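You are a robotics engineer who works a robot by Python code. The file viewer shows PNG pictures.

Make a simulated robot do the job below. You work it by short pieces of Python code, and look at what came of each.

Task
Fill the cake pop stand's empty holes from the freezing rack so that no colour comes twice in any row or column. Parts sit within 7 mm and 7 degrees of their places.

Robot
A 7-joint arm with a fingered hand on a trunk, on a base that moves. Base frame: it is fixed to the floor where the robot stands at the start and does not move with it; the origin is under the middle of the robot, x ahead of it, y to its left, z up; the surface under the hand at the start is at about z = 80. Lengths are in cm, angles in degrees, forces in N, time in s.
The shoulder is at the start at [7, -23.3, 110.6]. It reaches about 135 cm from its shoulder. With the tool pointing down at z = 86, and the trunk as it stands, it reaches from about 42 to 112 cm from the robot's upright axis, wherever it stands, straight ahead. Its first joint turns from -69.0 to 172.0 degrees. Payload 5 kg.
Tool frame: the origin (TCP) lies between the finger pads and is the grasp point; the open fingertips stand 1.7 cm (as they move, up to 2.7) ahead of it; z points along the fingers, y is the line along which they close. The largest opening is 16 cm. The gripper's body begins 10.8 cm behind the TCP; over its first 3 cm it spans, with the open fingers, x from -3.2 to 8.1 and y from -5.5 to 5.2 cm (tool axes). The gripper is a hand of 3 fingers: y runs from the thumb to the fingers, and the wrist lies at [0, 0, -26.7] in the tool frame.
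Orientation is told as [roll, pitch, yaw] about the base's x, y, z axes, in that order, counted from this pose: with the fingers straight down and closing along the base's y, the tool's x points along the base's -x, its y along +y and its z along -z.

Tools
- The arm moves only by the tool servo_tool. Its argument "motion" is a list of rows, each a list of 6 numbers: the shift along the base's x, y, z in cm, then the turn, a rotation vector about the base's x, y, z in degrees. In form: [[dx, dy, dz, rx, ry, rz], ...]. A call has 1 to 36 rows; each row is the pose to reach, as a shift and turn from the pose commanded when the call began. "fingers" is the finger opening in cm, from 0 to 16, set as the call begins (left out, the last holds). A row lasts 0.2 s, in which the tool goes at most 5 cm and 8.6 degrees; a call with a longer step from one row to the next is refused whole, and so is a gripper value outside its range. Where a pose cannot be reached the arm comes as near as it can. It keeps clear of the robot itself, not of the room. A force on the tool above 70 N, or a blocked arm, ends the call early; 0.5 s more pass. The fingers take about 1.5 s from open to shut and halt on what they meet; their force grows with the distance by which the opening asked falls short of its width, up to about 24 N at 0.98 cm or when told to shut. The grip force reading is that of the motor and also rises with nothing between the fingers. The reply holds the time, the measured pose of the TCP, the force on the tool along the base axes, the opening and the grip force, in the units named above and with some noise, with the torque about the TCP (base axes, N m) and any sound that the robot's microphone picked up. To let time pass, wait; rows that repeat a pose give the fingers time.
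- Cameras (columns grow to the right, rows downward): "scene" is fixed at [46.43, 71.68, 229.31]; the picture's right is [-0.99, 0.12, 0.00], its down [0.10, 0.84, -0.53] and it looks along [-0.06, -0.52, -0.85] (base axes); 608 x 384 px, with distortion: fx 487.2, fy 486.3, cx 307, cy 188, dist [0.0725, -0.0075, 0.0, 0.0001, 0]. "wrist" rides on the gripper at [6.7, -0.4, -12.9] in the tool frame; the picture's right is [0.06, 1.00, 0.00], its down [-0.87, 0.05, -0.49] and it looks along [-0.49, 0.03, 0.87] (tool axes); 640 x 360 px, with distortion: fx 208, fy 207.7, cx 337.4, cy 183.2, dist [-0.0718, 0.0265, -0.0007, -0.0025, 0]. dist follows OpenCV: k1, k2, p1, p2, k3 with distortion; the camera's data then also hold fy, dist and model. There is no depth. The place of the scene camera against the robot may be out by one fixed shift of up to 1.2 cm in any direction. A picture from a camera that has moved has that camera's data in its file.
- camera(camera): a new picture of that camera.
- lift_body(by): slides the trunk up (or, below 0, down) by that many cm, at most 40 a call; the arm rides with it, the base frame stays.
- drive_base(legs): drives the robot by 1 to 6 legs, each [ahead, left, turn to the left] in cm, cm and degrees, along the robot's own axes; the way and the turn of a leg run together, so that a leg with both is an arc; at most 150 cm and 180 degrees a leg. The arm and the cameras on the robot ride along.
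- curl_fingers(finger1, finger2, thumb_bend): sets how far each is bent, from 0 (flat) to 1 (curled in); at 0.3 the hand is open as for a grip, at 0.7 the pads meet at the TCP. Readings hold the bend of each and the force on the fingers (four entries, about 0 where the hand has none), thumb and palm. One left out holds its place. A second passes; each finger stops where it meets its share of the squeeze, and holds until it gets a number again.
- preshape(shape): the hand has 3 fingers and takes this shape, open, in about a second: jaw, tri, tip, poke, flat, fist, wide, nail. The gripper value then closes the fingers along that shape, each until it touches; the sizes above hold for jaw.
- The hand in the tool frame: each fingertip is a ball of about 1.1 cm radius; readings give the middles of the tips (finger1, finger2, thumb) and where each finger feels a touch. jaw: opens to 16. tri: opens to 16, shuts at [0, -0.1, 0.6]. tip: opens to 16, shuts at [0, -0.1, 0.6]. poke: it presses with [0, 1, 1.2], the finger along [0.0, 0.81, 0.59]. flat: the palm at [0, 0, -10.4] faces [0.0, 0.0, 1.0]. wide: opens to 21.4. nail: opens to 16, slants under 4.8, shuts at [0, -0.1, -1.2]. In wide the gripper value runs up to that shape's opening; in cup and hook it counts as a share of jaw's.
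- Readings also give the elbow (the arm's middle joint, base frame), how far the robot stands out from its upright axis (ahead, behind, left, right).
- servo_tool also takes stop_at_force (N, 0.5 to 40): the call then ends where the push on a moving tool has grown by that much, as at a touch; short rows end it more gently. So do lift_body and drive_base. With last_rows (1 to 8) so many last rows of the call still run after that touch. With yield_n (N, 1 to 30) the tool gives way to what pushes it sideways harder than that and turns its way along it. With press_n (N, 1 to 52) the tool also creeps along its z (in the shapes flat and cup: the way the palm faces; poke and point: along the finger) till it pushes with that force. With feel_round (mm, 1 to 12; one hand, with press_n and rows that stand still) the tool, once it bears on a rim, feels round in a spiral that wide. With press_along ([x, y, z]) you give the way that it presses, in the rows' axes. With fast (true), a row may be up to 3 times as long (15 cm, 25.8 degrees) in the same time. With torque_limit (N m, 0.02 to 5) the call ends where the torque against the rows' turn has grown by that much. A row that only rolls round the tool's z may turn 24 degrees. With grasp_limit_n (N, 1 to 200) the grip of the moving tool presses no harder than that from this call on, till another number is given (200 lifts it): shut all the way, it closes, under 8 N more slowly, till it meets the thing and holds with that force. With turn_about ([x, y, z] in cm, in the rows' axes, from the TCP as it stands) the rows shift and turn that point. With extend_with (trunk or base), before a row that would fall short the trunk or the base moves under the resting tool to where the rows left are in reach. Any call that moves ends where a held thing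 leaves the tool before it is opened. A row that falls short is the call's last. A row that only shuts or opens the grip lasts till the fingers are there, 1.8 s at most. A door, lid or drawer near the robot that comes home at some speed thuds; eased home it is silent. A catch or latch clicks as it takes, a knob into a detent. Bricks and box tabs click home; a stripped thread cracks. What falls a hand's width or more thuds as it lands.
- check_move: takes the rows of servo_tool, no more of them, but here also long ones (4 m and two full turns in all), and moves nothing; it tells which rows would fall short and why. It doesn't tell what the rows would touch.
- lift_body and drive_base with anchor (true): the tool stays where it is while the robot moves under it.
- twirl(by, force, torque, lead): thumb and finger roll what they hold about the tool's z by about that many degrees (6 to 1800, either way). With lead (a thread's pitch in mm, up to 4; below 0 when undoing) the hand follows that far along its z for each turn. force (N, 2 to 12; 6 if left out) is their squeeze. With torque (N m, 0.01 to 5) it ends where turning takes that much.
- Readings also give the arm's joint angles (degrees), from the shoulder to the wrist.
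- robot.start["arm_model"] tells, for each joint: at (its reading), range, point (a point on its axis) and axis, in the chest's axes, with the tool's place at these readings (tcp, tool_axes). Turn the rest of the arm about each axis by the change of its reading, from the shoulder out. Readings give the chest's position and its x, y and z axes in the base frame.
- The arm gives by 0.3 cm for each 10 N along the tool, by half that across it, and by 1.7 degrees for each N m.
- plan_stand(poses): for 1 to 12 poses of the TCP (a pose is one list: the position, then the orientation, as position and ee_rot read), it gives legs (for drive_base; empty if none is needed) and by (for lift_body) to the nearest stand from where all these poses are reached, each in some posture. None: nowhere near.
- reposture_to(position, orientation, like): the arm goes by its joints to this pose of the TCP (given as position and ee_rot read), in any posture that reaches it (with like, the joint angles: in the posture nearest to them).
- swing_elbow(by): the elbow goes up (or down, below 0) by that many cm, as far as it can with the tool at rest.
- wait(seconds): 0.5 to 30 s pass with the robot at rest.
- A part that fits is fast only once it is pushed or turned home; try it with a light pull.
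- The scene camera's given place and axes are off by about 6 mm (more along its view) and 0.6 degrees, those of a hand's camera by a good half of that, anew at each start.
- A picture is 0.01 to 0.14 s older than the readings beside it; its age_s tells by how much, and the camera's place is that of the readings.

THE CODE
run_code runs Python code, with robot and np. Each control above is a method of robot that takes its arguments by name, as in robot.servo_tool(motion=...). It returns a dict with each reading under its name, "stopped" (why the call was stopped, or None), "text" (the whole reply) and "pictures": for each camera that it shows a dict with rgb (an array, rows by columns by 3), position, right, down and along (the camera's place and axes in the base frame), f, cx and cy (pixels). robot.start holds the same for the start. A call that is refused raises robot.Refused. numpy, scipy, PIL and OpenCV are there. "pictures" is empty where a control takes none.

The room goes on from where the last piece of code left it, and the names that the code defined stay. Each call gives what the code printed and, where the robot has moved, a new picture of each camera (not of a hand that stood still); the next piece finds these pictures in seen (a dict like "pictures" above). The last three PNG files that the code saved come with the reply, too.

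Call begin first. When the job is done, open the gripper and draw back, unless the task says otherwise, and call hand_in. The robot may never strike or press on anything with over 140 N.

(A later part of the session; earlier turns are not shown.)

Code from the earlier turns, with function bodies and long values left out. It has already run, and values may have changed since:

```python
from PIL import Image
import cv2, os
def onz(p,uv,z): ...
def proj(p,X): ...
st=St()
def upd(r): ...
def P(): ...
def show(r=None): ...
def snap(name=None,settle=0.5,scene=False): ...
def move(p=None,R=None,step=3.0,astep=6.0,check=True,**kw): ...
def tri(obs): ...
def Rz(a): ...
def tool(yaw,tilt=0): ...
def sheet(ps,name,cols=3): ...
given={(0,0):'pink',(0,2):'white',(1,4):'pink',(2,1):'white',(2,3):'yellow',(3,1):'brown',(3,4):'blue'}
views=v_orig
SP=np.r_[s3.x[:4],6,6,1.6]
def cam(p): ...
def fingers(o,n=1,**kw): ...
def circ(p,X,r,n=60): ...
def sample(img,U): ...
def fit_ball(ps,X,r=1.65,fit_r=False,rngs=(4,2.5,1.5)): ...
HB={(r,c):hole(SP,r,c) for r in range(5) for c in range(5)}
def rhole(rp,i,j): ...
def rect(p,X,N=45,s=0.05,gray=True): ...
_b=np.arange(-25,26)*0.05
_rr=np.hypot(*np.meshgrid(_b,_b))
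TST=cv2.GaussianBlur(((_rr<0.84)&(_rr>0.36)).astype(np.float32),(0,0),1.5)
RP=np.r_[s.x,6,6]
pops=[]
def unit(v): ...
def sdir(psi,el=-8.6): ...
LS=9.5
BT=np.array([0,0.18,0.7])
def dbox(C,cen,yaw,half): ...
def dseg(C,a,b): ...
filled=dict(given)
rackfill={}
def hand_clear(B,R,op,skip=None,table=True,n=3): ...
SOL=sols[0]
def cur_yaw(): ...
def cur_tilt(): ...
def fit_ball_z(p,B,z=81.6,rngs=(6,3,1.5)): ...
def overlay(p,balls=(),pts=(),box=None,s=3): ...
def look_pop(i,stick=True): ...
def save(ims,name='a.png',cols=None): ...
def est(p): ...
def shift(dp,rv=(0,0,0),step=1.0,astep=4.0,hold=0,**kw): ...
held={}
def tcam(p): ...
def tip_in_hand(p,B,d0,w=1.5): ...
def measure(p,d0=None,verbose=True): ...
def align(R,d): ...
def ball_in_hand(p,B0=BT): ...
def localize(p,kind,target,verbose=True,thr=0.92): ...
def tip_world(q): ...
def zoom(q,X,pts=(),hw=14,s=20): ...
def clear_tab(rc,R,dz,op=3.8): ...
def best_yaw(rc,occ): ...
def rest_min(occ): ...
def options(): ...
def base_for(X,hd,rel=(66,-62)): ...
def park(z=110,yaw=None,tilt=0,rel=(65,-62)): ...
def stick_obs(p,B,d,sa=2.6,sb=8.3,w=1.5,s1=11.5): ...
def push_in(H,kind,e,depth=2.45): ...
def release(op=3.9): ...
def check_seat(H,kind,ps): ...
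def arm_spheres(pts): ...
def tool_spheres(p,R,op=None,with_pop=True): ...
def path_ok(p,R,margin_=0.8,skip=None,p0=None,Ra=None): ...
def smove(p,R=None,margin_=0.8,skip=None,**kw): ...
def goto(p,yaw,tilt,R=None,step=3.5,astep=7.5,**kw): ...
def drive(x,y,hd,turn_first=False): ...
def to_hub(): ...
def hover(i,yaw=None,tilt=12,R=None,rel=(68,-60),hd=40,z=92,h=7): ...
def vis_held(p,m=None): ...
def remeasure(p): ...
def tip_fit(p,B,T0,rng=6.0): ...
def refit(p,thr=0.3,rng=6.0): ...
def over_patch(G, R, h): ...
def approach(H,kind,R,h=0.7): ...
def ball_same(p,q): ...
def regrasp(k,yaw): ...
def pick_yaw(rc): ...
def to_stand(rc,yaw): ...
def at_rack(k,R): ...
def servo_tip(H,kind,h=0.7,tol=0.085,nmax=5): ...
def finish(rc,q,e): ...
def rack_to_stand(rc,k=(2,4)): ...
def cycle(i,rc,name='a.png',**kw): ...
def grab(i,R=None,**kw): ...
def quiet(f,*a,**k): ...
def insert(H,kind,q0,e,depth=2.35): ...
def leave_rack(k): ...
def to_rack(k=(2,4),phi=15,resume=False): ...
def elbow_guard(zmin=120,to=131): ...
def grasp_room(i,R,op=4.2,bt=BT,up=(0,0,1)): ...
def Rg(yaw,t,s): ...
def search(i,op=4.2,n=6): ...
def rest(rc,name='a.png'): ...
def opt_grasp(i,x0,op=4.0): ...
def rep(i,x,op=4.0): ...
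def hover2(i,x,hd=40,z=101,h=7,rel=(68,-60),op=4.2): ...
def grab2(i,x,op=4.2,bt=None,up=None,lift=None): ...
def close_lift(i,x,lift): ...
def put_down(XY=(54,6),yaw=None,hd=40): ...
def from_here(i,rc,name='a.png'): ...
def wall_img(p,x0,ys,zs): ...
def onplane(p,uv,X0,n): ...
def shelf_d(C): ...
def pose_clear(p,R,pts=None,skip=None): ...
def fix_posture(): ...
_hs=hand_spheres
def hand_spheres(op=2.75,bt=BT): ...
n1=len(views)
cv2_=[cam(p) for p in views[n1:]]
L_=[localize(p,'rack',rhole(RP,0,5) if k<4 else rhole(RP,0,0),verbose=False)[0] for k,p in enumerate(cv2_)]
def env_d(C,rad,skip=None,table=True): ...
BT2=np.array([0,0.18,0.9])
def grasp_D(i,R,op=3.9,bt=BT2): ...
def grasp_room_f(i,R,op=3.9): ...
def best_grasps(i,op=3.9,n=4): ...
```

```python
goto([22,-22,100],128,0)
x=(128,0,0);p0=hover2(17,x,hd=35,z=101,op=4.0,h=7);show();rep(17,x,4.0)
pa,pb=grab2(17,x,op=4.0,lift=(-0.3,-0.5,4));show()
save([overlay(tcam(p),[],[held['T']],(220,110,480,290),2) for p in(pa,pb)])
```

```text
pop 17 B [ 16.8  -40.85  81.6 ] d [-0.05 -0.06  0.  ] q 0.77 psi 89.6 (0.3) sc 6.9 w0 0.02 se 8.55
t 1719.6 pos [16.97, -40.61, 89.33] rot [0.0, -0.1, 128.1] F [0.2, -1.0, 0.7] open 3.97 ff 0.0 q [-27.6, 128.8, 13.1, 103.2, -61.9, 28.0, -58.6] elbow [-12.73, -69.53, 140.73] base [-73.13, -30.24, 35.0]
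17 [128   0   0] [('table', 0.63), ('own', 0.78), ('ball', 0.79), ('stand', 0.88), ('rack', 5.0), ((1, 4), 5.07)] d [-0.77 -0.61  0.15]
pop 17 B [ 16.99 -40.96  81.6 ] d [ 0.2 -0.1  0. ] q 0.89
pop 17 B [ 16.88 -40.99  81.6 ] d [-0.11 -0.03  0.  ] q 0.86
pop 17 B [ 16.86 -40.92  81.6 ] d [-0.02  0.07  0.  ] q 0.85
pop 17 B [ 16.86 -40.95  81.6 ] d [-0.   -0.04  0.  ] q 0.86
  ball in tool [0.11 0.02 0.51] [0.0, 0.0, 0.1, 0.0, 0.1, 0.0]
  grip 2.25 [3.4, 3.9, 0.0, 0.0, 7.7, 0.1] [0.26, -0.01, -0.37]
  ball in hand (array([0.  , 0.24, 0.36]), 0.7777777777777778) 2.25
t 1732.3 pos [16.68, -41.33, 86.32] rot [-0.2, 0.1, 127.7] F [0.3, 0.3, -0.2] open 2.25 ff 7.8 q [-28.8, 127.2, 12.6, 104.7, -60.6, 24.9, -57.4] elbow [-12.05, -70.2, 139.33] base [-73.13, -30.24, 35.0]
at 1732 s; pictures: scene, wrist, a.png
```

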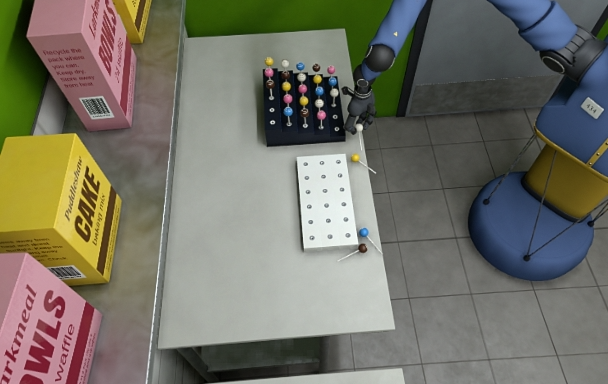

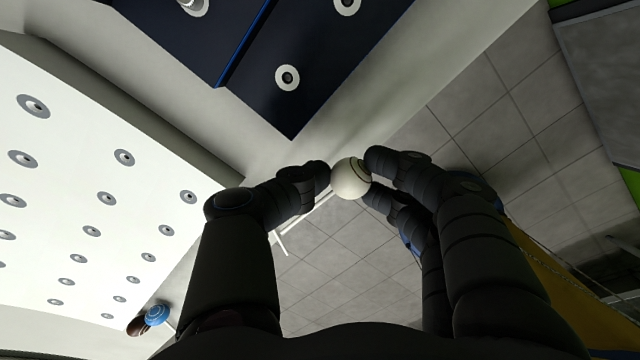

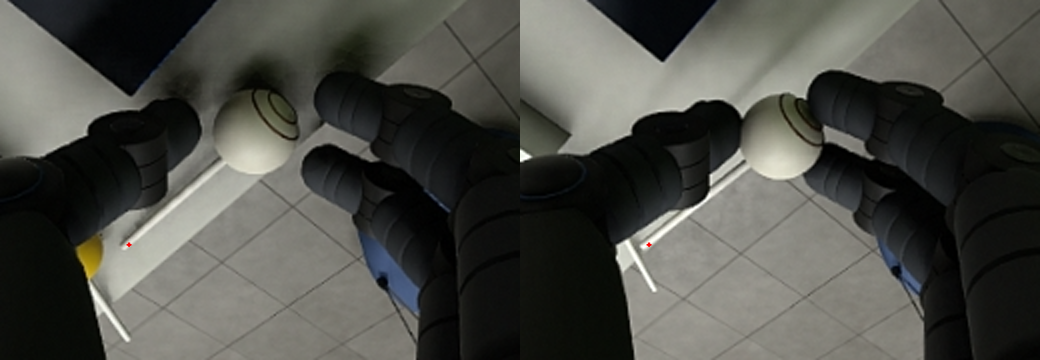

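```python
held['B']=np.array([0,0.24,0.4]);held['T']=held['B']+LS*held['d']
smove(P()+[1,3,7],margin_=0.5,step=1.5);smove(P()+[5,10,0]);show()
p=put_down((54,6),yaw=140)
quiet(from_here,17,(4,4));show()
```

```text
t 1735.3 pos [22.54, -28.57, 93.53] rot [-0.2, 0.2, 127.7] F [-0.6, -0.5, 0.0] open 2.25 ff 7.6 q [-39.1, 138.1, 25.1, 90.9, -63.9, 34.2, -56.5] elbow [-8.72, -58.26, 141.6] base [-73.13, -30.24, 35.0]
  laid at [53.98  5.66 81.71] [0.05, -0.17, -0.06]
pop 17 B [53.98  5.75 81.6 ] d [-0.   0.1  0. ] q 0.89 psi 100.1 (-2.1) sc 6.3 w0 0.04 se 10.14
=== pop 17 -> (4, 4)
pop 17 B [53.86  5.62 81.6 ] d [-0.12 -0.13  0.  ] q 0.86 psi 99.7 (-0.3) sc 21.4 w0 0.01 se 9.84
  clearance table 0.03

Traceback (most recent call last):
  File "code54", line 6, in quiet
    with contextlib.redirect_stdout(buf): r=f(*a,**k)
                                            ~^^^^^^^^
  File "code71", line 4, in from_here
    o=pops[i];R=tool(o['psi'],12);fingers(4.6,2);goto(o['B']-R@BT+[0,0,7],o['psi'],12,skip=i);look_pop(i);grab(i);rest(rc,name)
                                                                                                          ~~~~^^^
  File "code53", line 18, in grab
    p=_grab(i,R,**kw);held['d0']=R_.T@sdir(pops[i]['psi']);return p
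  File "code43", line 7, in grab
    if D[k]<minclear: raise RuntimeError('no room')
                      ^^^^^^^^^^^^^^^^^^^^^^^^^^^^^
RuntimeError: no room
at 1757 s; pictures: scene, wrist
```

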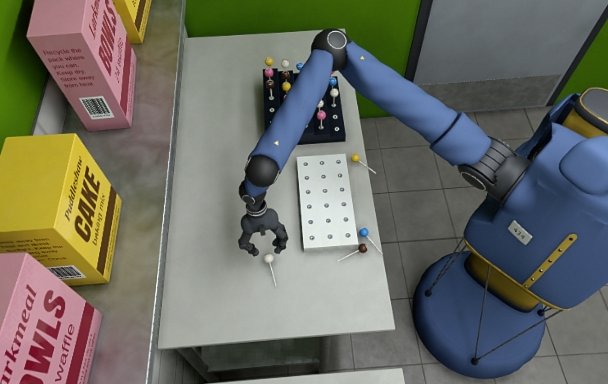

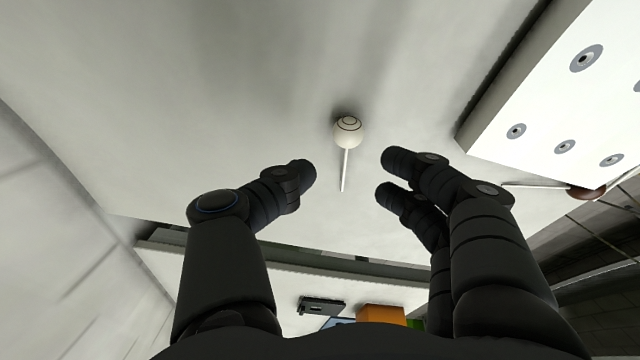

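```python
def from_here(i,rc,name='a.png'):
    assert pops[i]['col']==SOL[rc];print('=== pop',i,'->',rc)
    o=pops[i];R=tool(o['psi'],9);fingers(4.6,2);goto(o['B']-R@BT+[0,0,7],o['psi'],9,skip=i);look_pop(i);grab(i,tool(o['psi'],9),bt=np.array([0,0.18,0.76]));rest(rc,name)
def leave_rack(k):
    fingers(4.6,3);upd(robot.wait(seconds=0.5))
    if st.r['opening']<4.2: raise RuntimeError('did not open')
    rackfill[k]=held['col'];held.clear()
    r=shift([0,0,4.5],step=0.8,stop_at_force=5)
    if r['stopped']: raise RuntimeError('stopped on the way up')
    move(P()+[3,1,4.5])
    if st.r['elbow'][2]<120: print('  again: posture');fix_posture()
quiet(from_here,17,(4,4));show()
```

```text
=== pop 17 -> (4, 4)
  grip 2.26 [3.4, 3.1, 0.1, 0.0, 6.7, 0.1] [-0.04, 0.09, 0.09]
  inserted: tip-hole [ 0.1   0.06 -2.28] F [0.16, 0.14, -0.24] rings 1
  ball unchanged 0.96
hole (4, 4) white yaw 10 room 2.24
  grip 2.11 [2.3, 3.5, 0.0, 0.0, 6.0, 0.0] [-0.27, 0.07, 0.04]
STOPPED: stopped in row 14: the force on the tool changed by as much as was asked; the commanded pose now lies on the row's line, as far along as the tool got
  inserted: tip-hole [-0.01  0.06 -2.38] F [-0.14, -0.72, 0.2] rings 1
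  ball unchanged 0.95
  seated ball-hole [([-0.0, 0.21, 7.0], 0.82), ([0.0, 0.22, 7.0], 0.71)]
t 1844.7 pos [48.01, -44.41, 106.12] rot [-2.5, -1.6, 10.0] F [0.3, 0.4, 1.1] open 3.76 ff 0.0 q [-14.1, 137.3, 7.1, 100.3, -67.2, 38.9, 28.5] elbow [3.4, -51.28, 150.12] base [-27.63, 5.26, 9.8]
at 1845 s; pictures: scene, wrist, a.png
```

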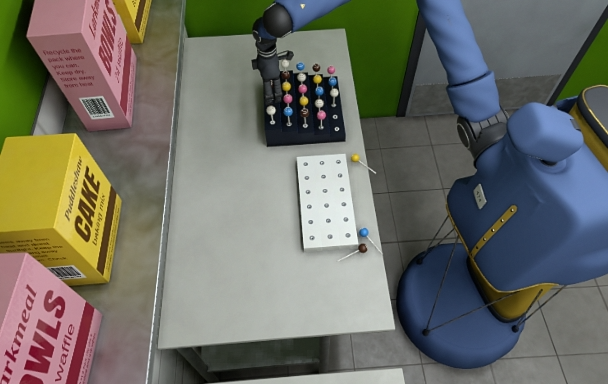

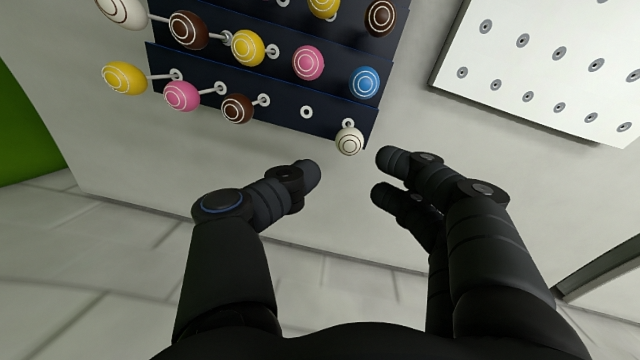

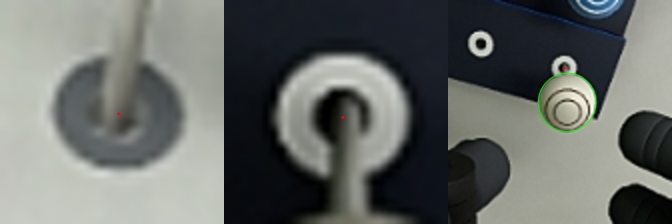

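```python
to_hub();bt=np.array([0,0.08,0.92]);o=pops[15]
for x in[(157,0,-11),(157,0,-9),(160,0,-9),(154,0,-9)]:
    D=grasp_D(15,Rg(*x),3.8,bt);print(x,[(k,round(v,2)) for k,v in sorted(D.items(),key=lambda t:t[1])[:5]])
x=(157,0,-10);p0=hover2(15,x,hd=40,z=97,op=3.8,h=6);look_pop(14,False);show()
save([overlay(p0,[pops[15]['B'],pops[14]['B']],[],(220,60,480,280),3)])
```

```text
(157, 0, -11) [('table', 0.12), ('rack', 0.37), (14, 0.44), ('ball', 0.64), ('own', 0.89)]
(157, 0, -9) [('table', 0.21), ('rack', 0.34), (14, 0.38), ('ball', 0.67), ('own', 0.87)]
(160, 0, -9) [('table', 0.21), (14, 0.34), ('rack', 0.5), ('ball', 0.67), ('own', 0.8)]
(154, 0, -9) [('rack', 0.18), ('table', 0.21), (14, 0.44), ('ball', 0.67), ('own', 0.94)]
pop 15 B [21.38  0.1  81.6 ] d [ 0.03 -0.05  0.  ] q 0.84 psi 121.1 (-0.2) sc 16.9 w0 0.06 se 9.79
pop 14 B [22.59  5.91 81.6 ] d [-0.08  0.04  0.  ] q 0.78
t 1861.7 pos [21.3, 0.21, 88.22] rot [-10.0, 0.3, 156.7] F [1.0, 0.4, -1.2] open 3.8 ff 0.0 q [-21.2, 125.1, 6.8, 107.7, -51.6, 23.4, -79.9] elbow [-8.51, -36.29, 139.39] base [-69.55, 2.66, 39.7]
at 1862 s; pictures: scene, wrist, a.png
```

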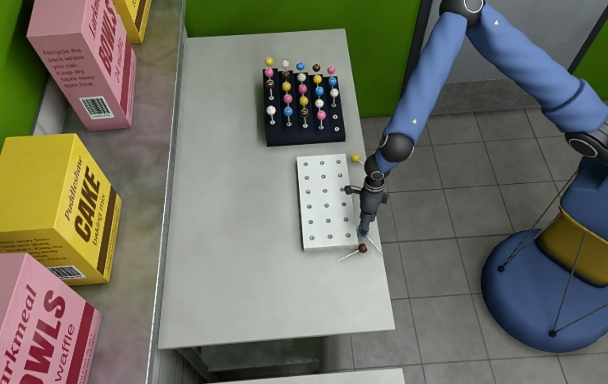

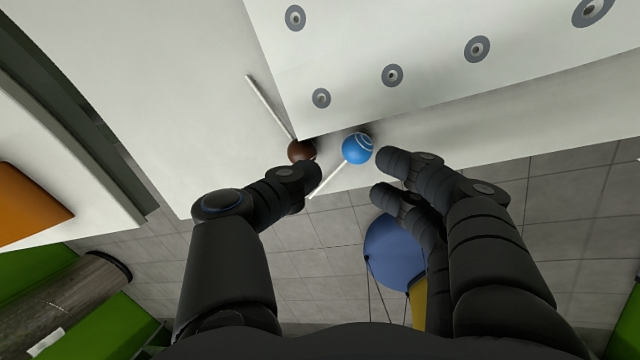

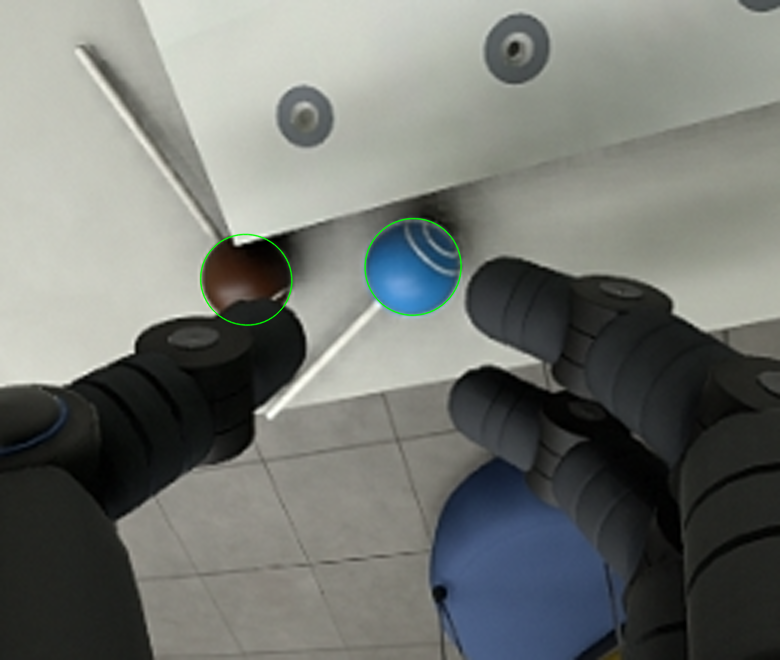

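```python
pops[14]['B']=np.array([22.67,5.87,81.6])
x=(159,0,-9.5)
pa,pb=grab2(15,x,op=3.8,bt=bt,lift=(-0.4,-0.4,4.5));show();look_pop(14,False)
save([overlay(tcam(p),[],[held['T']],(220,110,480,290),2) for p in(pa,pb)])
```

```text
pop 15 B [21.36  0.08 81.6 ] d [-0.02 -0.01  0.  ] q 0.88
pop 15 B [21.38  0.07 81.6 ] d [ 0.02 -0.02  0.  ] q 0.89
pop 15 B [21.36  0.08 81.6 ] d [-0.02  0.01  0.  ] q 0.89
pop 15 B [21.44  0.07 81.6 ] d [ 0.09 -0.01  0.  ] q 0.95
  ball in tool [0.05 0.18 0.92] [0.0, 0.1, 0.0, 0.0, 0.1, 0.1]
  grip 2.38 [3.2, 1.9, 0.0, 0.0, 5.4, 0.0] [-0.1, -0.07, -0.14]
  ball in hand (array([0.  , 0.26, 0.89]), 0.7536231884057971) 2.38
t 1874.9 pos [21.16, -0.29, 87.05] rot [-9.6, -0.4, 159.1] F [0.6, 0.5, 0.3] open 2.38 ff 8.2 q [-21.9, 124.5, 6.5, 107.5, -51.2, 23.7, -82.7] elbow [-7.69, -36.55, 138.74] base [-69.55, 2.66, 39.7]
pop 14 B [22.64  5.78 81.6 ] d [-0.03 -0.09  0.  ] q 0.67
at 1875 s; pictures: scene, wrist, a.png
```

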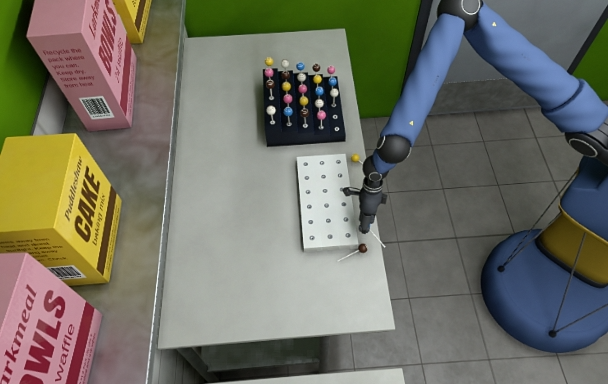

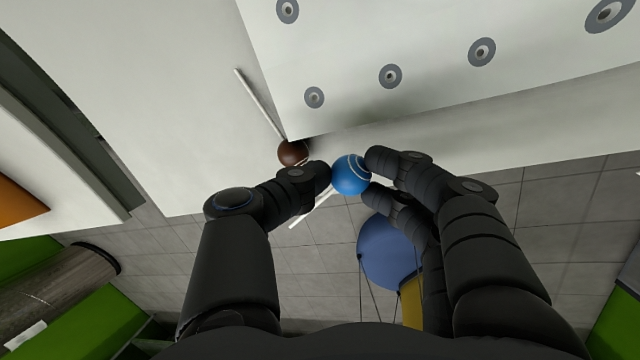

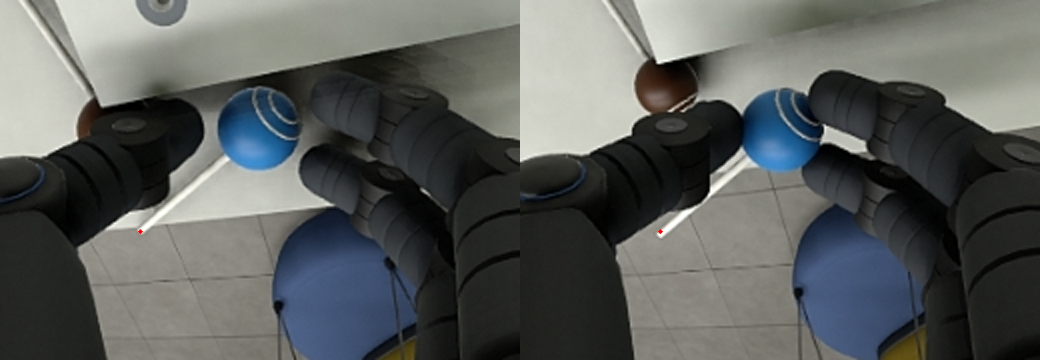

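```python
held['B']=np.array([0,0.26,0.89]);held['T']=held['B']+LS*held['d']
smove(P()+[2,0,6],margin_=0.5,step=1.5)
p=put_down((54,6),yaw=145)
quiet(from_here,15,(4,3));show()
best_grasps(14,4.0,n=3);best_grasps(16,4.0,n=3)
```

```text
STOPPED: stopped in row 13: the force on the tool changed by as much as was asked; the commanded pose now lies on the row's line, as far along as the tool got
  laid at [54.08  6.11 81.65] [0.07, -0.08, -0.06]
pop 15 B [54.21  6.11 81.6 ] d [0.13 0.   0.  ] q 0.89 psi 108.5 (-0.3) sc 12.9 w0 0.06 se 9.23
=== pop 15 -> (4, 3)
pop 15 B [54.22  6.12 81.6 ] d [0.01 0.01 0.  ] q 0.86 psi 109.1 (0.6) sc 18.4 w0 -0.02 se 9.74
  clearance table 0.18
  clearance table 0.18
pop 15 B [54.09  6.19 81.6 ] d [-0.13  0.06  0.  ] q 0.85
pop 15 B [54.2   6.11 81.6 ] d [ 0.11 -0.08  0.  ] q 0.86
pop 15 B [54.25  6.09 81.6 ] d [ 0.05 -0.02  0.  ] q 0.84
  ball in tool [-0.02  0.16  0.77]
  grip 2.28 [2.7, 3.7, 0.0, 0.0, 6.8, 0.0] [0.35, 0.22, -0.11]
in hand B [0.   0.36 0.74] q 0.86 T [-9.05  0.09  3.61] d [-0.953, -0.028, 0.302] moved 1.5 deg  sc 11.1 step 42 w0 0.03 se 9.84
  refit B [0.   0.36 0.73] q 0.91 T [-9.05  0.01  3.61] moved [ 0.01 -0.35  0.  ] cost 0.11
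  refit B [0.   0.34 0.79] q 0.51 T [-9.02  0.03  3.76] moved [0.03 0.02 0.15] cost 0.08
  tip-hole [[0.08, -0.21, 0.66], [0.03, -0.05, 0.67]] rings 3 tilt 0.5
  inserted: tip-hole [-0.1   0.1  -2.33] F [0.16, -0.37, 0.26] rings 1
  ball unchanged 0.97
t 1937.3 pos [40.61, -4.21, 99.63] rot [6.4, 72.1, -158.8] F [0.4, 0.1, 0.3] open 4.65 ff 0.0 q [-12.4, 112.3, 2.0, 127.7, -29.4, -54.3, -132.2] elbow [1.2, -53.88, 130.61] base [-58.09, -5.58, 39.7]
hole (4, 3) blue yaw 90 room 1.09
  ball-hole [0.08 0.23 7.05] 0.9 in tool [-0.28  0.26  4.7 ]
  ball-hole [0.07 0.23 7.05] 0.9 in tool [0.15 0.08 1.98]
  grip 2.34 [2.1, 2.9, 0.0, 0.1, 5.4, 0.0] [0.28, 0.09, -0.22]
  refit B [0.   0.13 0.75] q 0.58 T [ 0.41  0.19 10.24] moved [ 0.11 -0.05  0.04] cost 0.16
  tip-hole [[0.11, -0.02, 0.6], [-0.15, 0.09, 0.75], [0.1, -0.08, 0.86], [-0.03, 0.03, 0.76]] rings 0 tilt 0.6

Traceback (most recent call last):
  File "code49", line 10, in rack_to_stand
    regrasp(k,90);q,e,zs=to_stand(rc,yaw);return zs+finish(rc,q,e)
                         ~~~~~~~~^^^^^^^^
  File "code47", line 54, in to_stand
    q,e=approach(H,'stand',R);return q,e,[z,zoom(q,H,[H+e,H],14,12)]
        ~~~~~~~~^^^^^^^^^^^^^
  File "code46", line 20, in approach
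    return servo_tip(H,kind,h)
  File "code48", line 32, in servo_tip
    if n<1 or np.linalg.norm(e[:2])>0.14: raise RuntimeError('not lined up')
                                          ^^^^^^^^^^^^^^^^^^^^^^^^^^^^^^^^^^
RuntimeError: not lined up
at 1970 s; pictures: scene, wrist
```

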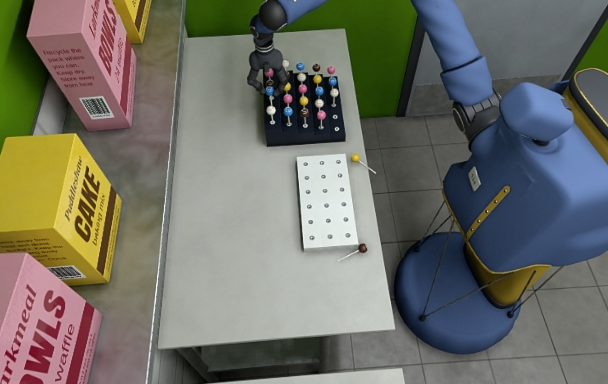

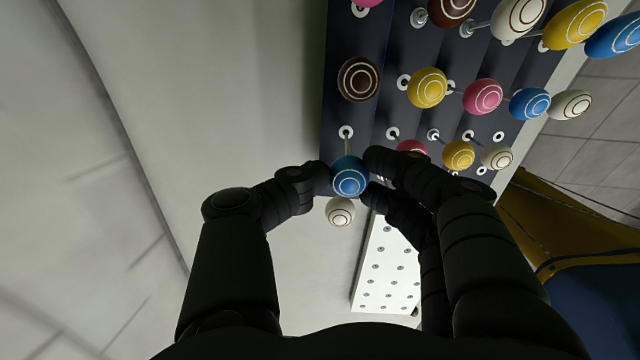

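```python
_loc=localize
def find_ring_masked(p,X,N=37):
    W=rect(p,X,N);t,Re=est(p);b=onz(p,proj(p,t+Re@held.get('B',BT)),X[2]);u=unit((b-X)[:2])
    XX,YY=np.meshgrid(_b,_b);al=XX*u[0]+YY*u[1];la=-XX*u[1]+YY*u[0]
    mask=(~((al>-0.45)&(abs(la)<0.48))&(_rr<1.15)).astype(np.float32)
    M=np.nan_to_num(cv2.matchTemplate(W,TST,cv2.TM_CCOEFF_NORMED,mask=mask),nan=0,posinf=0,neginf=0)
    iy,ix=np.unravel_index(M.argmax(),M.shape)
    if not(0<ix<M.shape[1]-1 and 0<iy<M.shape[0]-1): return None
    dx=0.5*(M[iy,ix-1]-M[iy,ix+1])/(M[iy,ix-1]-2*M[iy,ix]+M[iy,ix+1]);dy=0.5*(M[iy-1,ix]-M[iy+1,ix])/(M[iy-1,ix]-2*M[iy,ix]+M[iy+1,ix])
    return X+np.array([(ix+dx-(N-25))*0.05,(iy+dy-(N-25))*0.05,0]),float(M.max())
def localize(p,kind,target,verbose=True,thr=0.92):
    if kind=='stand':
        f=find_ring_masked(p,target)
        if f and f[1]>0.9:
            q=dict(p);q['position']=p['position']-(f[0]-target);return q,1
    return _loc(p,kind,target,verbose,thr)
rc=(4,3);H=HB[rc]
for v in views[-4:]: f=find_ring_masked(cam(v),H);print(f[0]-H,round(f[1],3))
q,e=servo_tip(H,'stand');z=zoom(q,H,[H+e,H],14,16);save([z])
```

```text
[ 0.01 -0.02  0.  ] 0.963
[-0.09  0.07  0.  ] 0.961
[0.03 0.02 0.  ] 0.959
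[-0.01  0.01  0.  ] 0.965
  tip-hole [[-0.02, 0.02, 0.77]] rings 1 tilt 0.6
at 1970 s; pictures: scene, wrist, a.png
```

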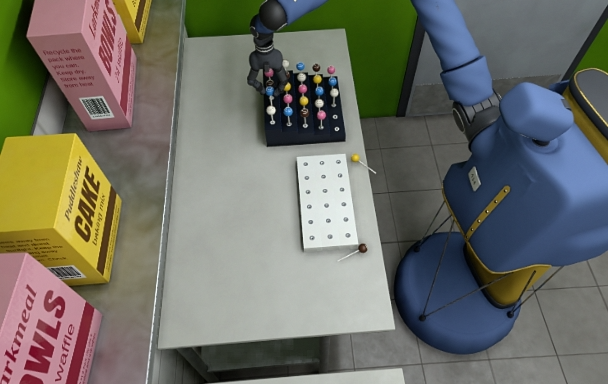

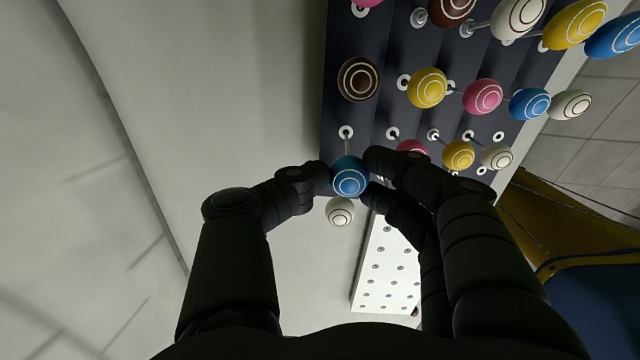

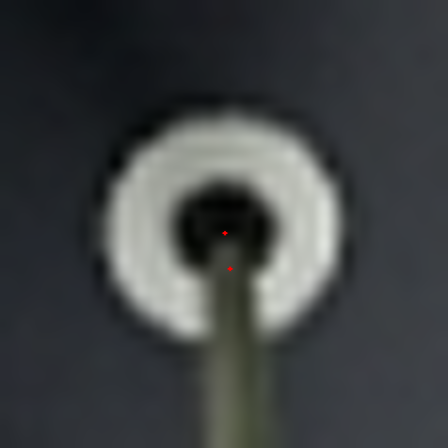

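```python
save(finish(rc,q,e));show()
best_grasps(14,4.0,n=3);best_grasps(16,4.0,n=3)
```

```text
inserted: tip-hole [ 0.03 -0.03 -2.45] F [-0.84, -0.17, -0.46] rings 1
  ball unchanged 0.98
  open 3.95 [0.0, 0.0, 0.0, 0.1, 0.0, 0.1]
  seated ball-hole [([0.03, -0.0, 7.0], 0.73), ([-0.04, 0.03, 7.0], 0.86)]
t 1983.2 pos [48.0, -50.25, 106.14] rot [-0.4, -1.9, 90.0] F [0.9, 0.0, 0.6] open 3.95 ff 0.1 q [-15.0, 137.6, 5.8, 98.0, -64.9, 43.8, -52.5] elbow [3.6, -57.24, 150.17] base [-27.8, -0.56, 9.7]
14 [-2.6 12.1  3.3] [('table', 0.33), ('own', 0.43), ('rack', 0.53), ('ball', 0.74), ('stand', 9), ((0, 2), 9)] d [-0.87  0.34  0.36]
14 [-2.8 11.8  3.5] [('table', 0.32), ('own', 0.42), ('rack', 0.54), ('ball', 0.75), ('stand', 9), ((0, 2), 9)] d [-0.87  0.35  0.36]
14 [142.1  -1.7  -6. ] [('table', 0.27), ('own', 0.37), ('rack', 0.47), ('ball', 0.69), ('stand', 9), ((0, 2), 9)] d [ 0.54 -0.81  0.25]
16 [174.6   0.    0.2] [('table', 0.64), ('ball', 0.79), ('own', 0.84), ('rack', 1.27), ('stand', 3.33), ((0, 2), 9)] d [-0.79 -0.6   0.15]
16 [157.4   0.1   0.2] [('table', 0.63), ('ball', 0.79), ('rack', 0.97), ('own', 1.28), ('stand', 3.87), ((1, 4), 8.2)] d [-0.93 -0.34  0.15]
16 [40.  -9.3  5.2] [('table', 0.23), ('own', 0.33), ('rack', 0.43), ('ball', 0.79), ('stand', 4.16), ((1, 4), 7.21)] d [0.1  0.96 0.26]
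at 1983 s; pictures: scene, wrist, a.png
```

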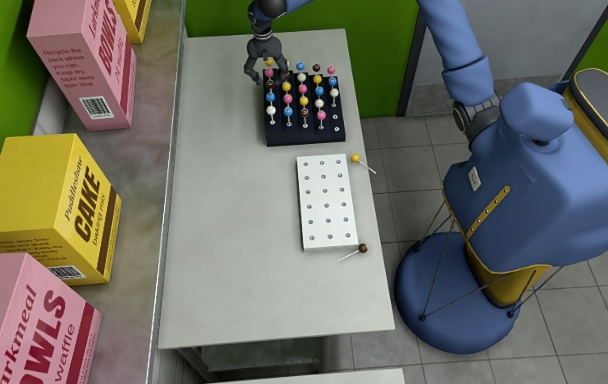

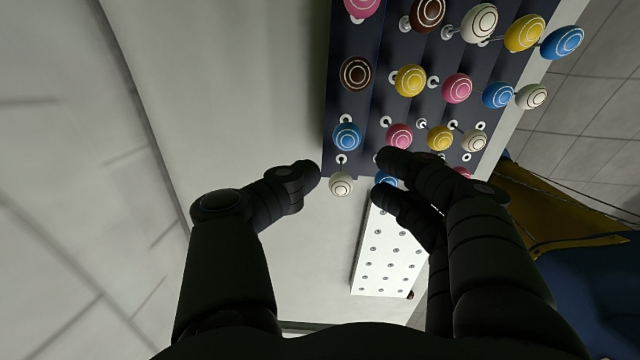

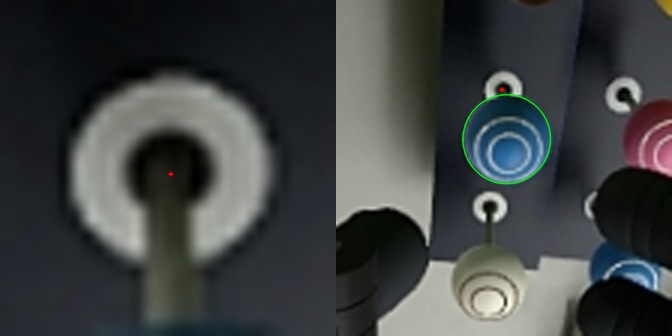

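```python
to_hub();x=(-2.6,12,3.3);bt=np.array([0,0.22,0.88])
p0=hover2(14,x,hd=40,z=97,op=4.0,h=6);rep(14,x,4.0)
pa,pb=grab2(14,x,op=4.0,bt=bt,lift=(-0.8,0.6,4.5));show()
save([overlay(tcam(p),[],[held['T']],(220,110,480,290),2) for p in(pa,pb)])
```

```text
pop 14 B [22.7   5.85 81.6 ] d [0.07 0.07 0.  ] q 0.89 psi 18.2 (-0.8) sc 17.0 w0 0.01 se 9.82
14 [-2.6 12.   3.3] [('table', 0.33), ('own', 0.45), ('rack', 0.47), ('ball', 0.74), ('stand', 9), ((0, 2), 9)] d [-0.87  0.33  0.36]
pop 14 B [22.72  5.83 81.6 ] d [ 0.02 -0.02  0.  ] q 0.90
pop 14 B [22.66  5.9  81.6 ] d [-0.06  0.07  0.  ] q 0.90
pop 14 B [22.66  5.9  81.6 ] d [-0.01 -0.    0.  ] q 0.86
pop 14 B [22.63  5.87 81.6 ] d [-0.03 -0.03  0.  ] q 0.84
  ball in tool [0.   0.16 0.86] [0.0, 0.1, 0.0, 0.1, 0.0, 0.0]
  grip 2.38 [2.0, 3.2, 0.1, 0.0, 5.5, 0.0] [-0.11, -0.03, 0.08]
  ball in hand (array([-0.  ,  0.15,  0.93]), 0.6619718309859155) 2.35
t 2013.9 pos [21.83, 6.35, 86.98] rot [3.3, -12.0, -2.8] F [-0.5, 1.0, -0.6] open 2.35 ff 8.0 q [-22.7, 122.1, 12.0, 113.3, -60.0, 9.7, 82.4] elbow [-5.49, -30.57, 137.36] base [-67.9, 8.75, 40.7]
at 2014 s; pictures: scene, wrist, a.png
```

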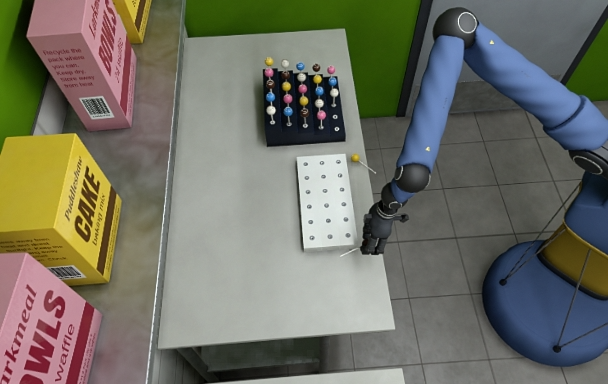

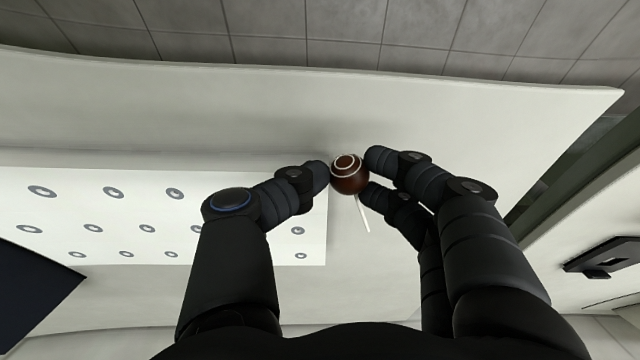

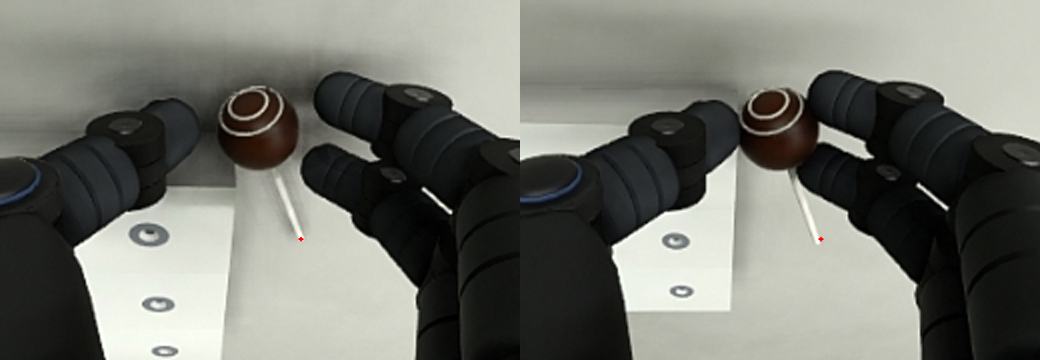

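```python
held['B']=np.array([0,0.15,0.93]);held['T']=held['B']+LS*held['d']
smove(P()+[2,0,6],margin_=0.5,step=1.5)
p=put_down((54,6),yaw=80)
quiet(from_here,14,(0,3));show()
```

```text
laid at [54.28  5.86 81.66] [0.05, 0.69, -0.63]
pop 14 B [54.24  6.02 81.6 ] d [-0.04  0.16  0.  ] q 0.90 psi 101.3 (0.4) sc 19.6 w0 0.00 se 9.80
=== pop 14 -> (0, 3)
  grip 2.42 [2.7, 3.3, 0.1, 0.0, 6.4, 0.1] [0.36, -0.32, 0.15]
  inserted: tip-hole [ 0.09  0.1  -2.37] F [0.18, 0.22, 0.16] rings 1
  ball unchanged 0.99
hole (0, 3) brown yaw 40 room 1.16
  grip 2.17 [3.0, 3.5, 0.1, 0.0, 7.1, 0.1] [0.09, 0.11, 0.16]
  inserted: tip-hole [ 0.1  -0.09 -2.39] F [-0.09, -0.3, 1.32] rings 1
  ball unchanged 0.94
  seated ball-hole [([-0.06, -0.09, 7.0], 0.76), ([0.01, -0.06, 7.0], 0.84)]
t 2122.2 pos [24.31, -49.71, 99.87] rot [-1.9, -1.1, 40.0] F [-0.1, -0.3, -1.0] open 3.89 ff 0.0 q [-15.7, 133.4, 5.4, 103.0, -62.9, 34.5, 1.6] elbow [-19.05, -58.96, 147.39] base [-51.79, -0.16, 10.6]
at 2122 s; pictures: scene, wrist, a.png
```

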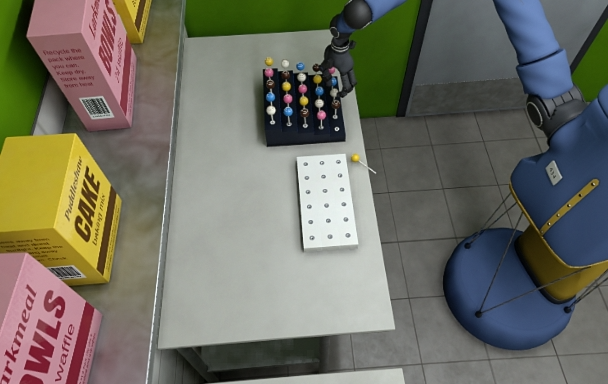

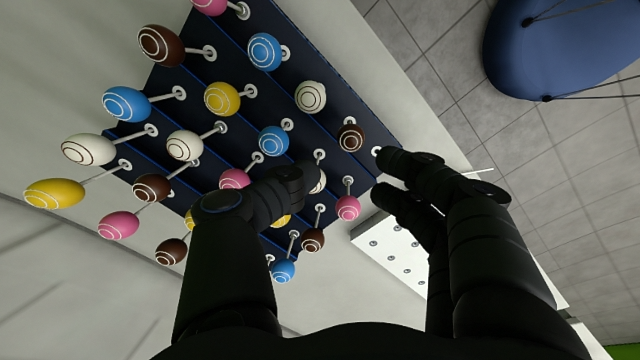

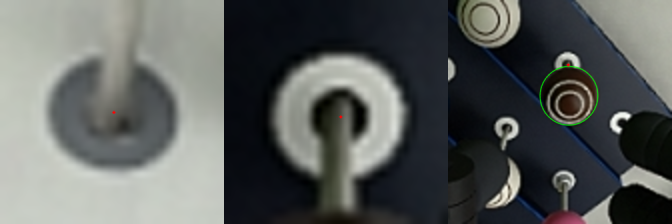

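```python
to_hub();x=(165,0,0)
park(101,165,0,rel=(65,-60));fingers(4.2,2);drive(-71,-10,35)
p0=hover2(16,x,hd=35,z=101,op=4.2,h=7);pops[16]['psi']=137.3;rep(16,x,4.2)
pa,pb=grab2(16,x,op=4.2,lift=(0,0,4.5));show()
save([overlay(tcam(p),[],[held['T']],(220,110,480,290),2) for p in(pa,pb)])
```

```text
pop 16 B [ 19.3  -30.85  81.6 ] d [ 0.16 -0.17  0.  ] q 0.86 psi 136.3 (-1.0) sc 23.7 w0 0.00 se 9.11
16 [165   0   0] [('table', 0.63), ('ball', 0.87), ('own', 1.09), ('rack', 1.31), ('stand', 3.26), ((1, 4), 8.52)] d [-0.88 -0.46  0.15]
pop 16 B [ 19.24 -30.79  81.6 ] d [-0.06  0.06  0.  ] q 0.82
pop 16 B [ 19.27 -30.77  81.6 ] d [0.03 0.01 0.  ] q 0.90
pop 16 B [ 19.32 -30.83  81.6 ] d [ 0.05 -0.06  0.  ] q 0.89
pop 16 B [ 19.19 -30.72  81.6 ] d [-0.12  0.11  0.  ] q 0.92
  ball in tool [-0.07  0.09  0.95] [0.0, 0.0, 0.0, 0.0, 0.0, 0.0]
pop 16 B [ 19.2 -30.8  81.6] d [ 0.01 -0.07  0.  ] q 0.93
  ball in tool [0.07 0.26 0.69]
  grip 2.32 [3.0, 3.5, 0.0, 0.0, 7.0, 0.1] [-0.09, -0.12, 0.14]
  ball in hand (array([0.  , 0.39, 0.71]), 0.75) 2.32
t 2156.2 pos [19.15, -30.57, 86.65] rot [0.0, 0.1, 164.7] F [-0.1, 0.2, 0.0] open 2.32 ff 8.4 q [-29.8, 131.9, 9.7, 103.7, -54.9, 27.7, -92.6] elbow [-10.69, -57.43, 141.87] base [-71.34, -20.53, 34.3]
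at 2156 s; pictures: scene, wrist, a.png
```

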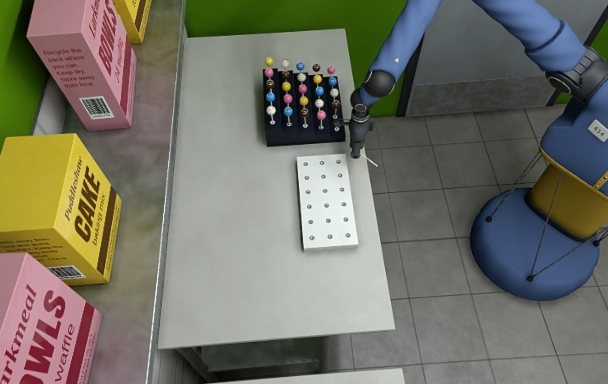

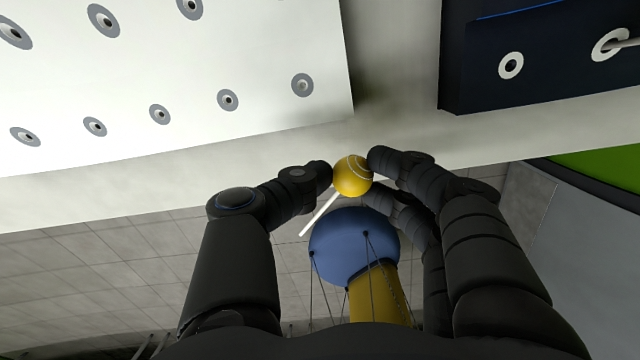

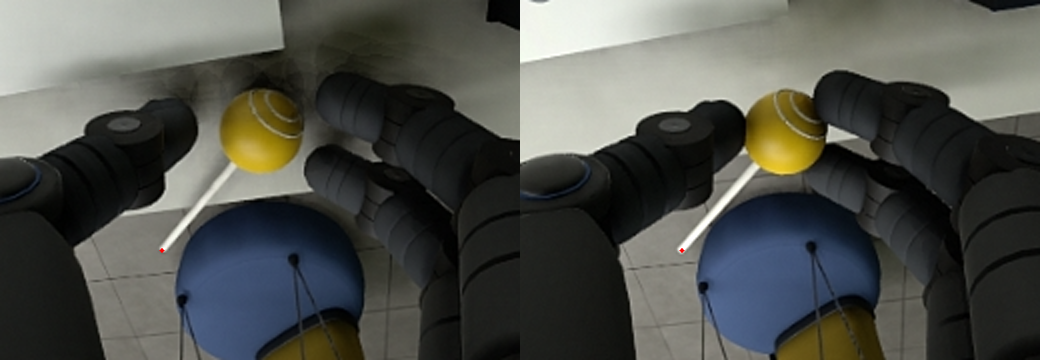

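```python
held['B']=np.array([0,0.39,0.71]);held['T']=held['B']+LS*held['d']
smove(P()+[2,5,7],margin_=0.5,step=1.5)
p=put_down((54,6),yaw=135)
quiet(from_here,16,(0,4));show()
```

```text
laid at [53.84  5.98 81.59] [0.23, 0.41, -0.59]
pop 16 B [53.92  6.   81.6 ] d [0.08 0.03 0.  ] q 0.93 psi 105.4 (-1.8) sc 20.9 w0 0.08 se 9.39
=== pop 16 -> (0, 4)
  grip 2.39 [2.8, 3.3, 0.0, 0.0, 6.6, 0.0] [0.01, -0.07, -0.17]
  inserted: tip-hole [ 0.11 -0.05 -2.31] F [-0.11, 0.44, 0.06] rings 1
  ball unchanged 0.98
hole (0, 4) yellow yaw 40 room 1.16
  grip 2.41 [2.6, 3.6, 0.0, 0.0, 5.6, 0.0] [-0.48, 0.17, 0.26]
  inserted: tip-hole [-0.01  0.06 -2.31] F [-0.1, 0.07, -0.25] rings 1
  ball unchanged 0.92
  seated ball-hole [([0.01, 0.13, 7.0], 0.9), ([0.01, 0.15, 7.0], 0.78)]
t 2262.5 pos [24.34, -43.7, 100.06] rot [-2.0, -0.5, 40.1] F [-0.6, -0.1, 0.7] open 3.83 ff 0.0 q [-17.8, 134.4, 7.8, 102.7, -63.3, 34.7, 1.8] elbow [-18.87, -53.15, 147.67] base [-51.84, 5.63, 9.5]
at 2263 s; pictures: scene, wrist, a.png
```

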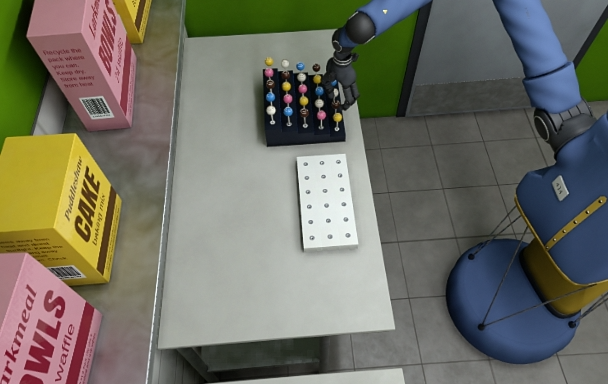

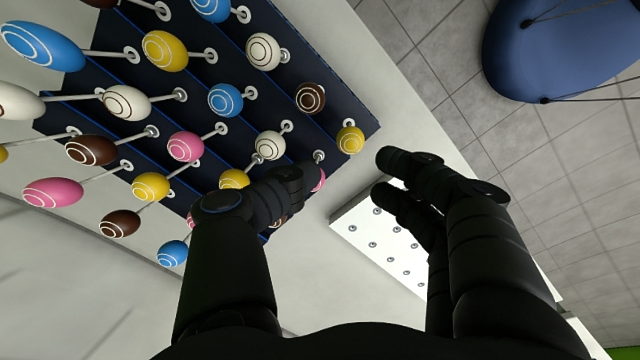

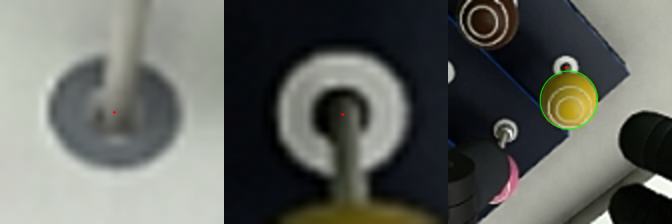

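```python
smove(np.r_[P()[:2],108]);fingers(16,2);drive(-40,-3,10)
n2=len(views)
for pp,y,t in[([30,-56,107],0,-10),([20,-56,105],0,10),([36,-62,107],90,0),([42,-56,107],170,0),([36,-48,107],-80,0),([36,-56,107],90,-15),([30,-50,107],-40,0),([32,-62,107],45,0)]:
    try: goto(pp,y,t);snap()
    except RuntimeError as e: print(pp,str(e)[:150])
fv=[cam(p) for p in views[n2:]]
res_={}
for r in range(5):
    line=[]
    for c in range(5):
        X=HB[(r,c)]+[0,0,7.02]
        ps=[p for p in fv if (X-p['position'])@p['along']>5 and 25<proj(p,X)[0]<615 and 18<proj(p,X)[1]<305 and (proj(p,X)[1]<135 or 275<proj(p,X)[0]<425)]
        y,e,fr=fit_ball(ps,X,1.59,rngs=(3.5,2.2,1.5));d=y[:3]-HB[(r,c)]
        rgb=np.median([np.median(sample(p['rgb'],circ(p,y[:3],1.0,24)[None])[0],0) for p in ps],0)
        res_[(r,c)]=(d,rgb);line.append(f"{'*' if (r,c) in given else ' '}{SOL[(r,c)]:6s} off {np.linalg.norm(d[:2])*10:.1f}mm h {d[2]:.2f} lean {np.degrees(np.arctan2(np.linalg.norm(d[:2]),8.2)):.1f} rgb {rgb.astype(int).tolist()} n{len(ps)}")
    print('\n'.join(line))
Image.fromarray(fv[0]['rgb'][::-1,::-1][60:340,170:440]).resize((1080,1120),Image.LANCZOS).save('a.png')
Image.fromarray(fv[1]['rgb'][::-1,::-1][60:340,140:470]).resize((1155,980),Image.LANCZOS).save('b.png')
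```

```text
*pink   off 0.7mm h 6.80 lean 0.5 rgb [171, 90, 119] n6
 blue   off 2.1mm h 6.85 lean 1.4 rgb [62, 112, 151] n6
*white  off 0.7mm h 6.84 lean 0.5 rgb [153, 152, 137] n7
 brown  off 0.7mm h 6.79 lean 0.5 rgb [55, 31, 18] n7
 yellow off 1.2mm h 6.91 lean 0.9 rgb [177, 155, 59] n6
 brown  off 2.0mm h 6.88 lean 1.4 rgb [49, 28, 15] n5
 yellow off 0.6mm h 6.99 lean 0.4 rgb [182, 165, 45] n8
 blue   off 3.2mm h 6.91 lean 2.3 rgb [66, 124, 159] n8
 white  off 3.1mm h 6.93 lean 2.2 rgb [156, 152, 129] n8
*pink   off 0.5mm h 6.97 lean 0.3 rgb [180, 95, 119] n7
 blue   off 1.8mm h 6.82 lean 1.2 rgb [61, 104, 141] n4
*white  off 0.6mm h 6.94 lean 0.4 rgb [162, 159, 139] n8
 pink   off 0.3mm h 6.96 lean 0.2 rgb [174, 97, 120] n8
*yellow off 0.5mm h 6.97 lean 0.4 rgb [180, 156, 47] n8
 brown  off 3.3mm h 6.83 lean 2.3 rgb [66, 38, 26] n7
 white  off 0.7mm h 6.84 lean 0.5 rgb [169, 166, 148] n5
*brown  off 0.2mm h 6.89 lean 0.1 rgb [49, 26, 13] n8
 yellow off 2.6mm h 6.95 lean 1.8 rgb [182, 154, 28] n8
 pink   off 2.5mm h 6.96 lean 1.7 rgb [187, 92, 126] n8
*blue   off 0.6mm h 6.88 lean 0.4 rgb [48, 108, 151] n6
 yellow off 0.5mm h 6.87 lean 0.4 rgb [160, 139, 23] n5
 pink   off 3.7mm h 6.89 lean 2.6 rgb [177, 92, 116] n7
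 brown  off 3.4mm h 6.90 lean 2.3 rgb [53, 28, 15] n6
 blue   off 0.0mm h 6.92 lean 0.0 rgb [47, 113, 164] n5
 white  off 2.0mm h 6.96 lean 1.4 rgb [173, 172, 153] n5
at 2306 s; pictures: scene, wrist, a.png, b.png
```

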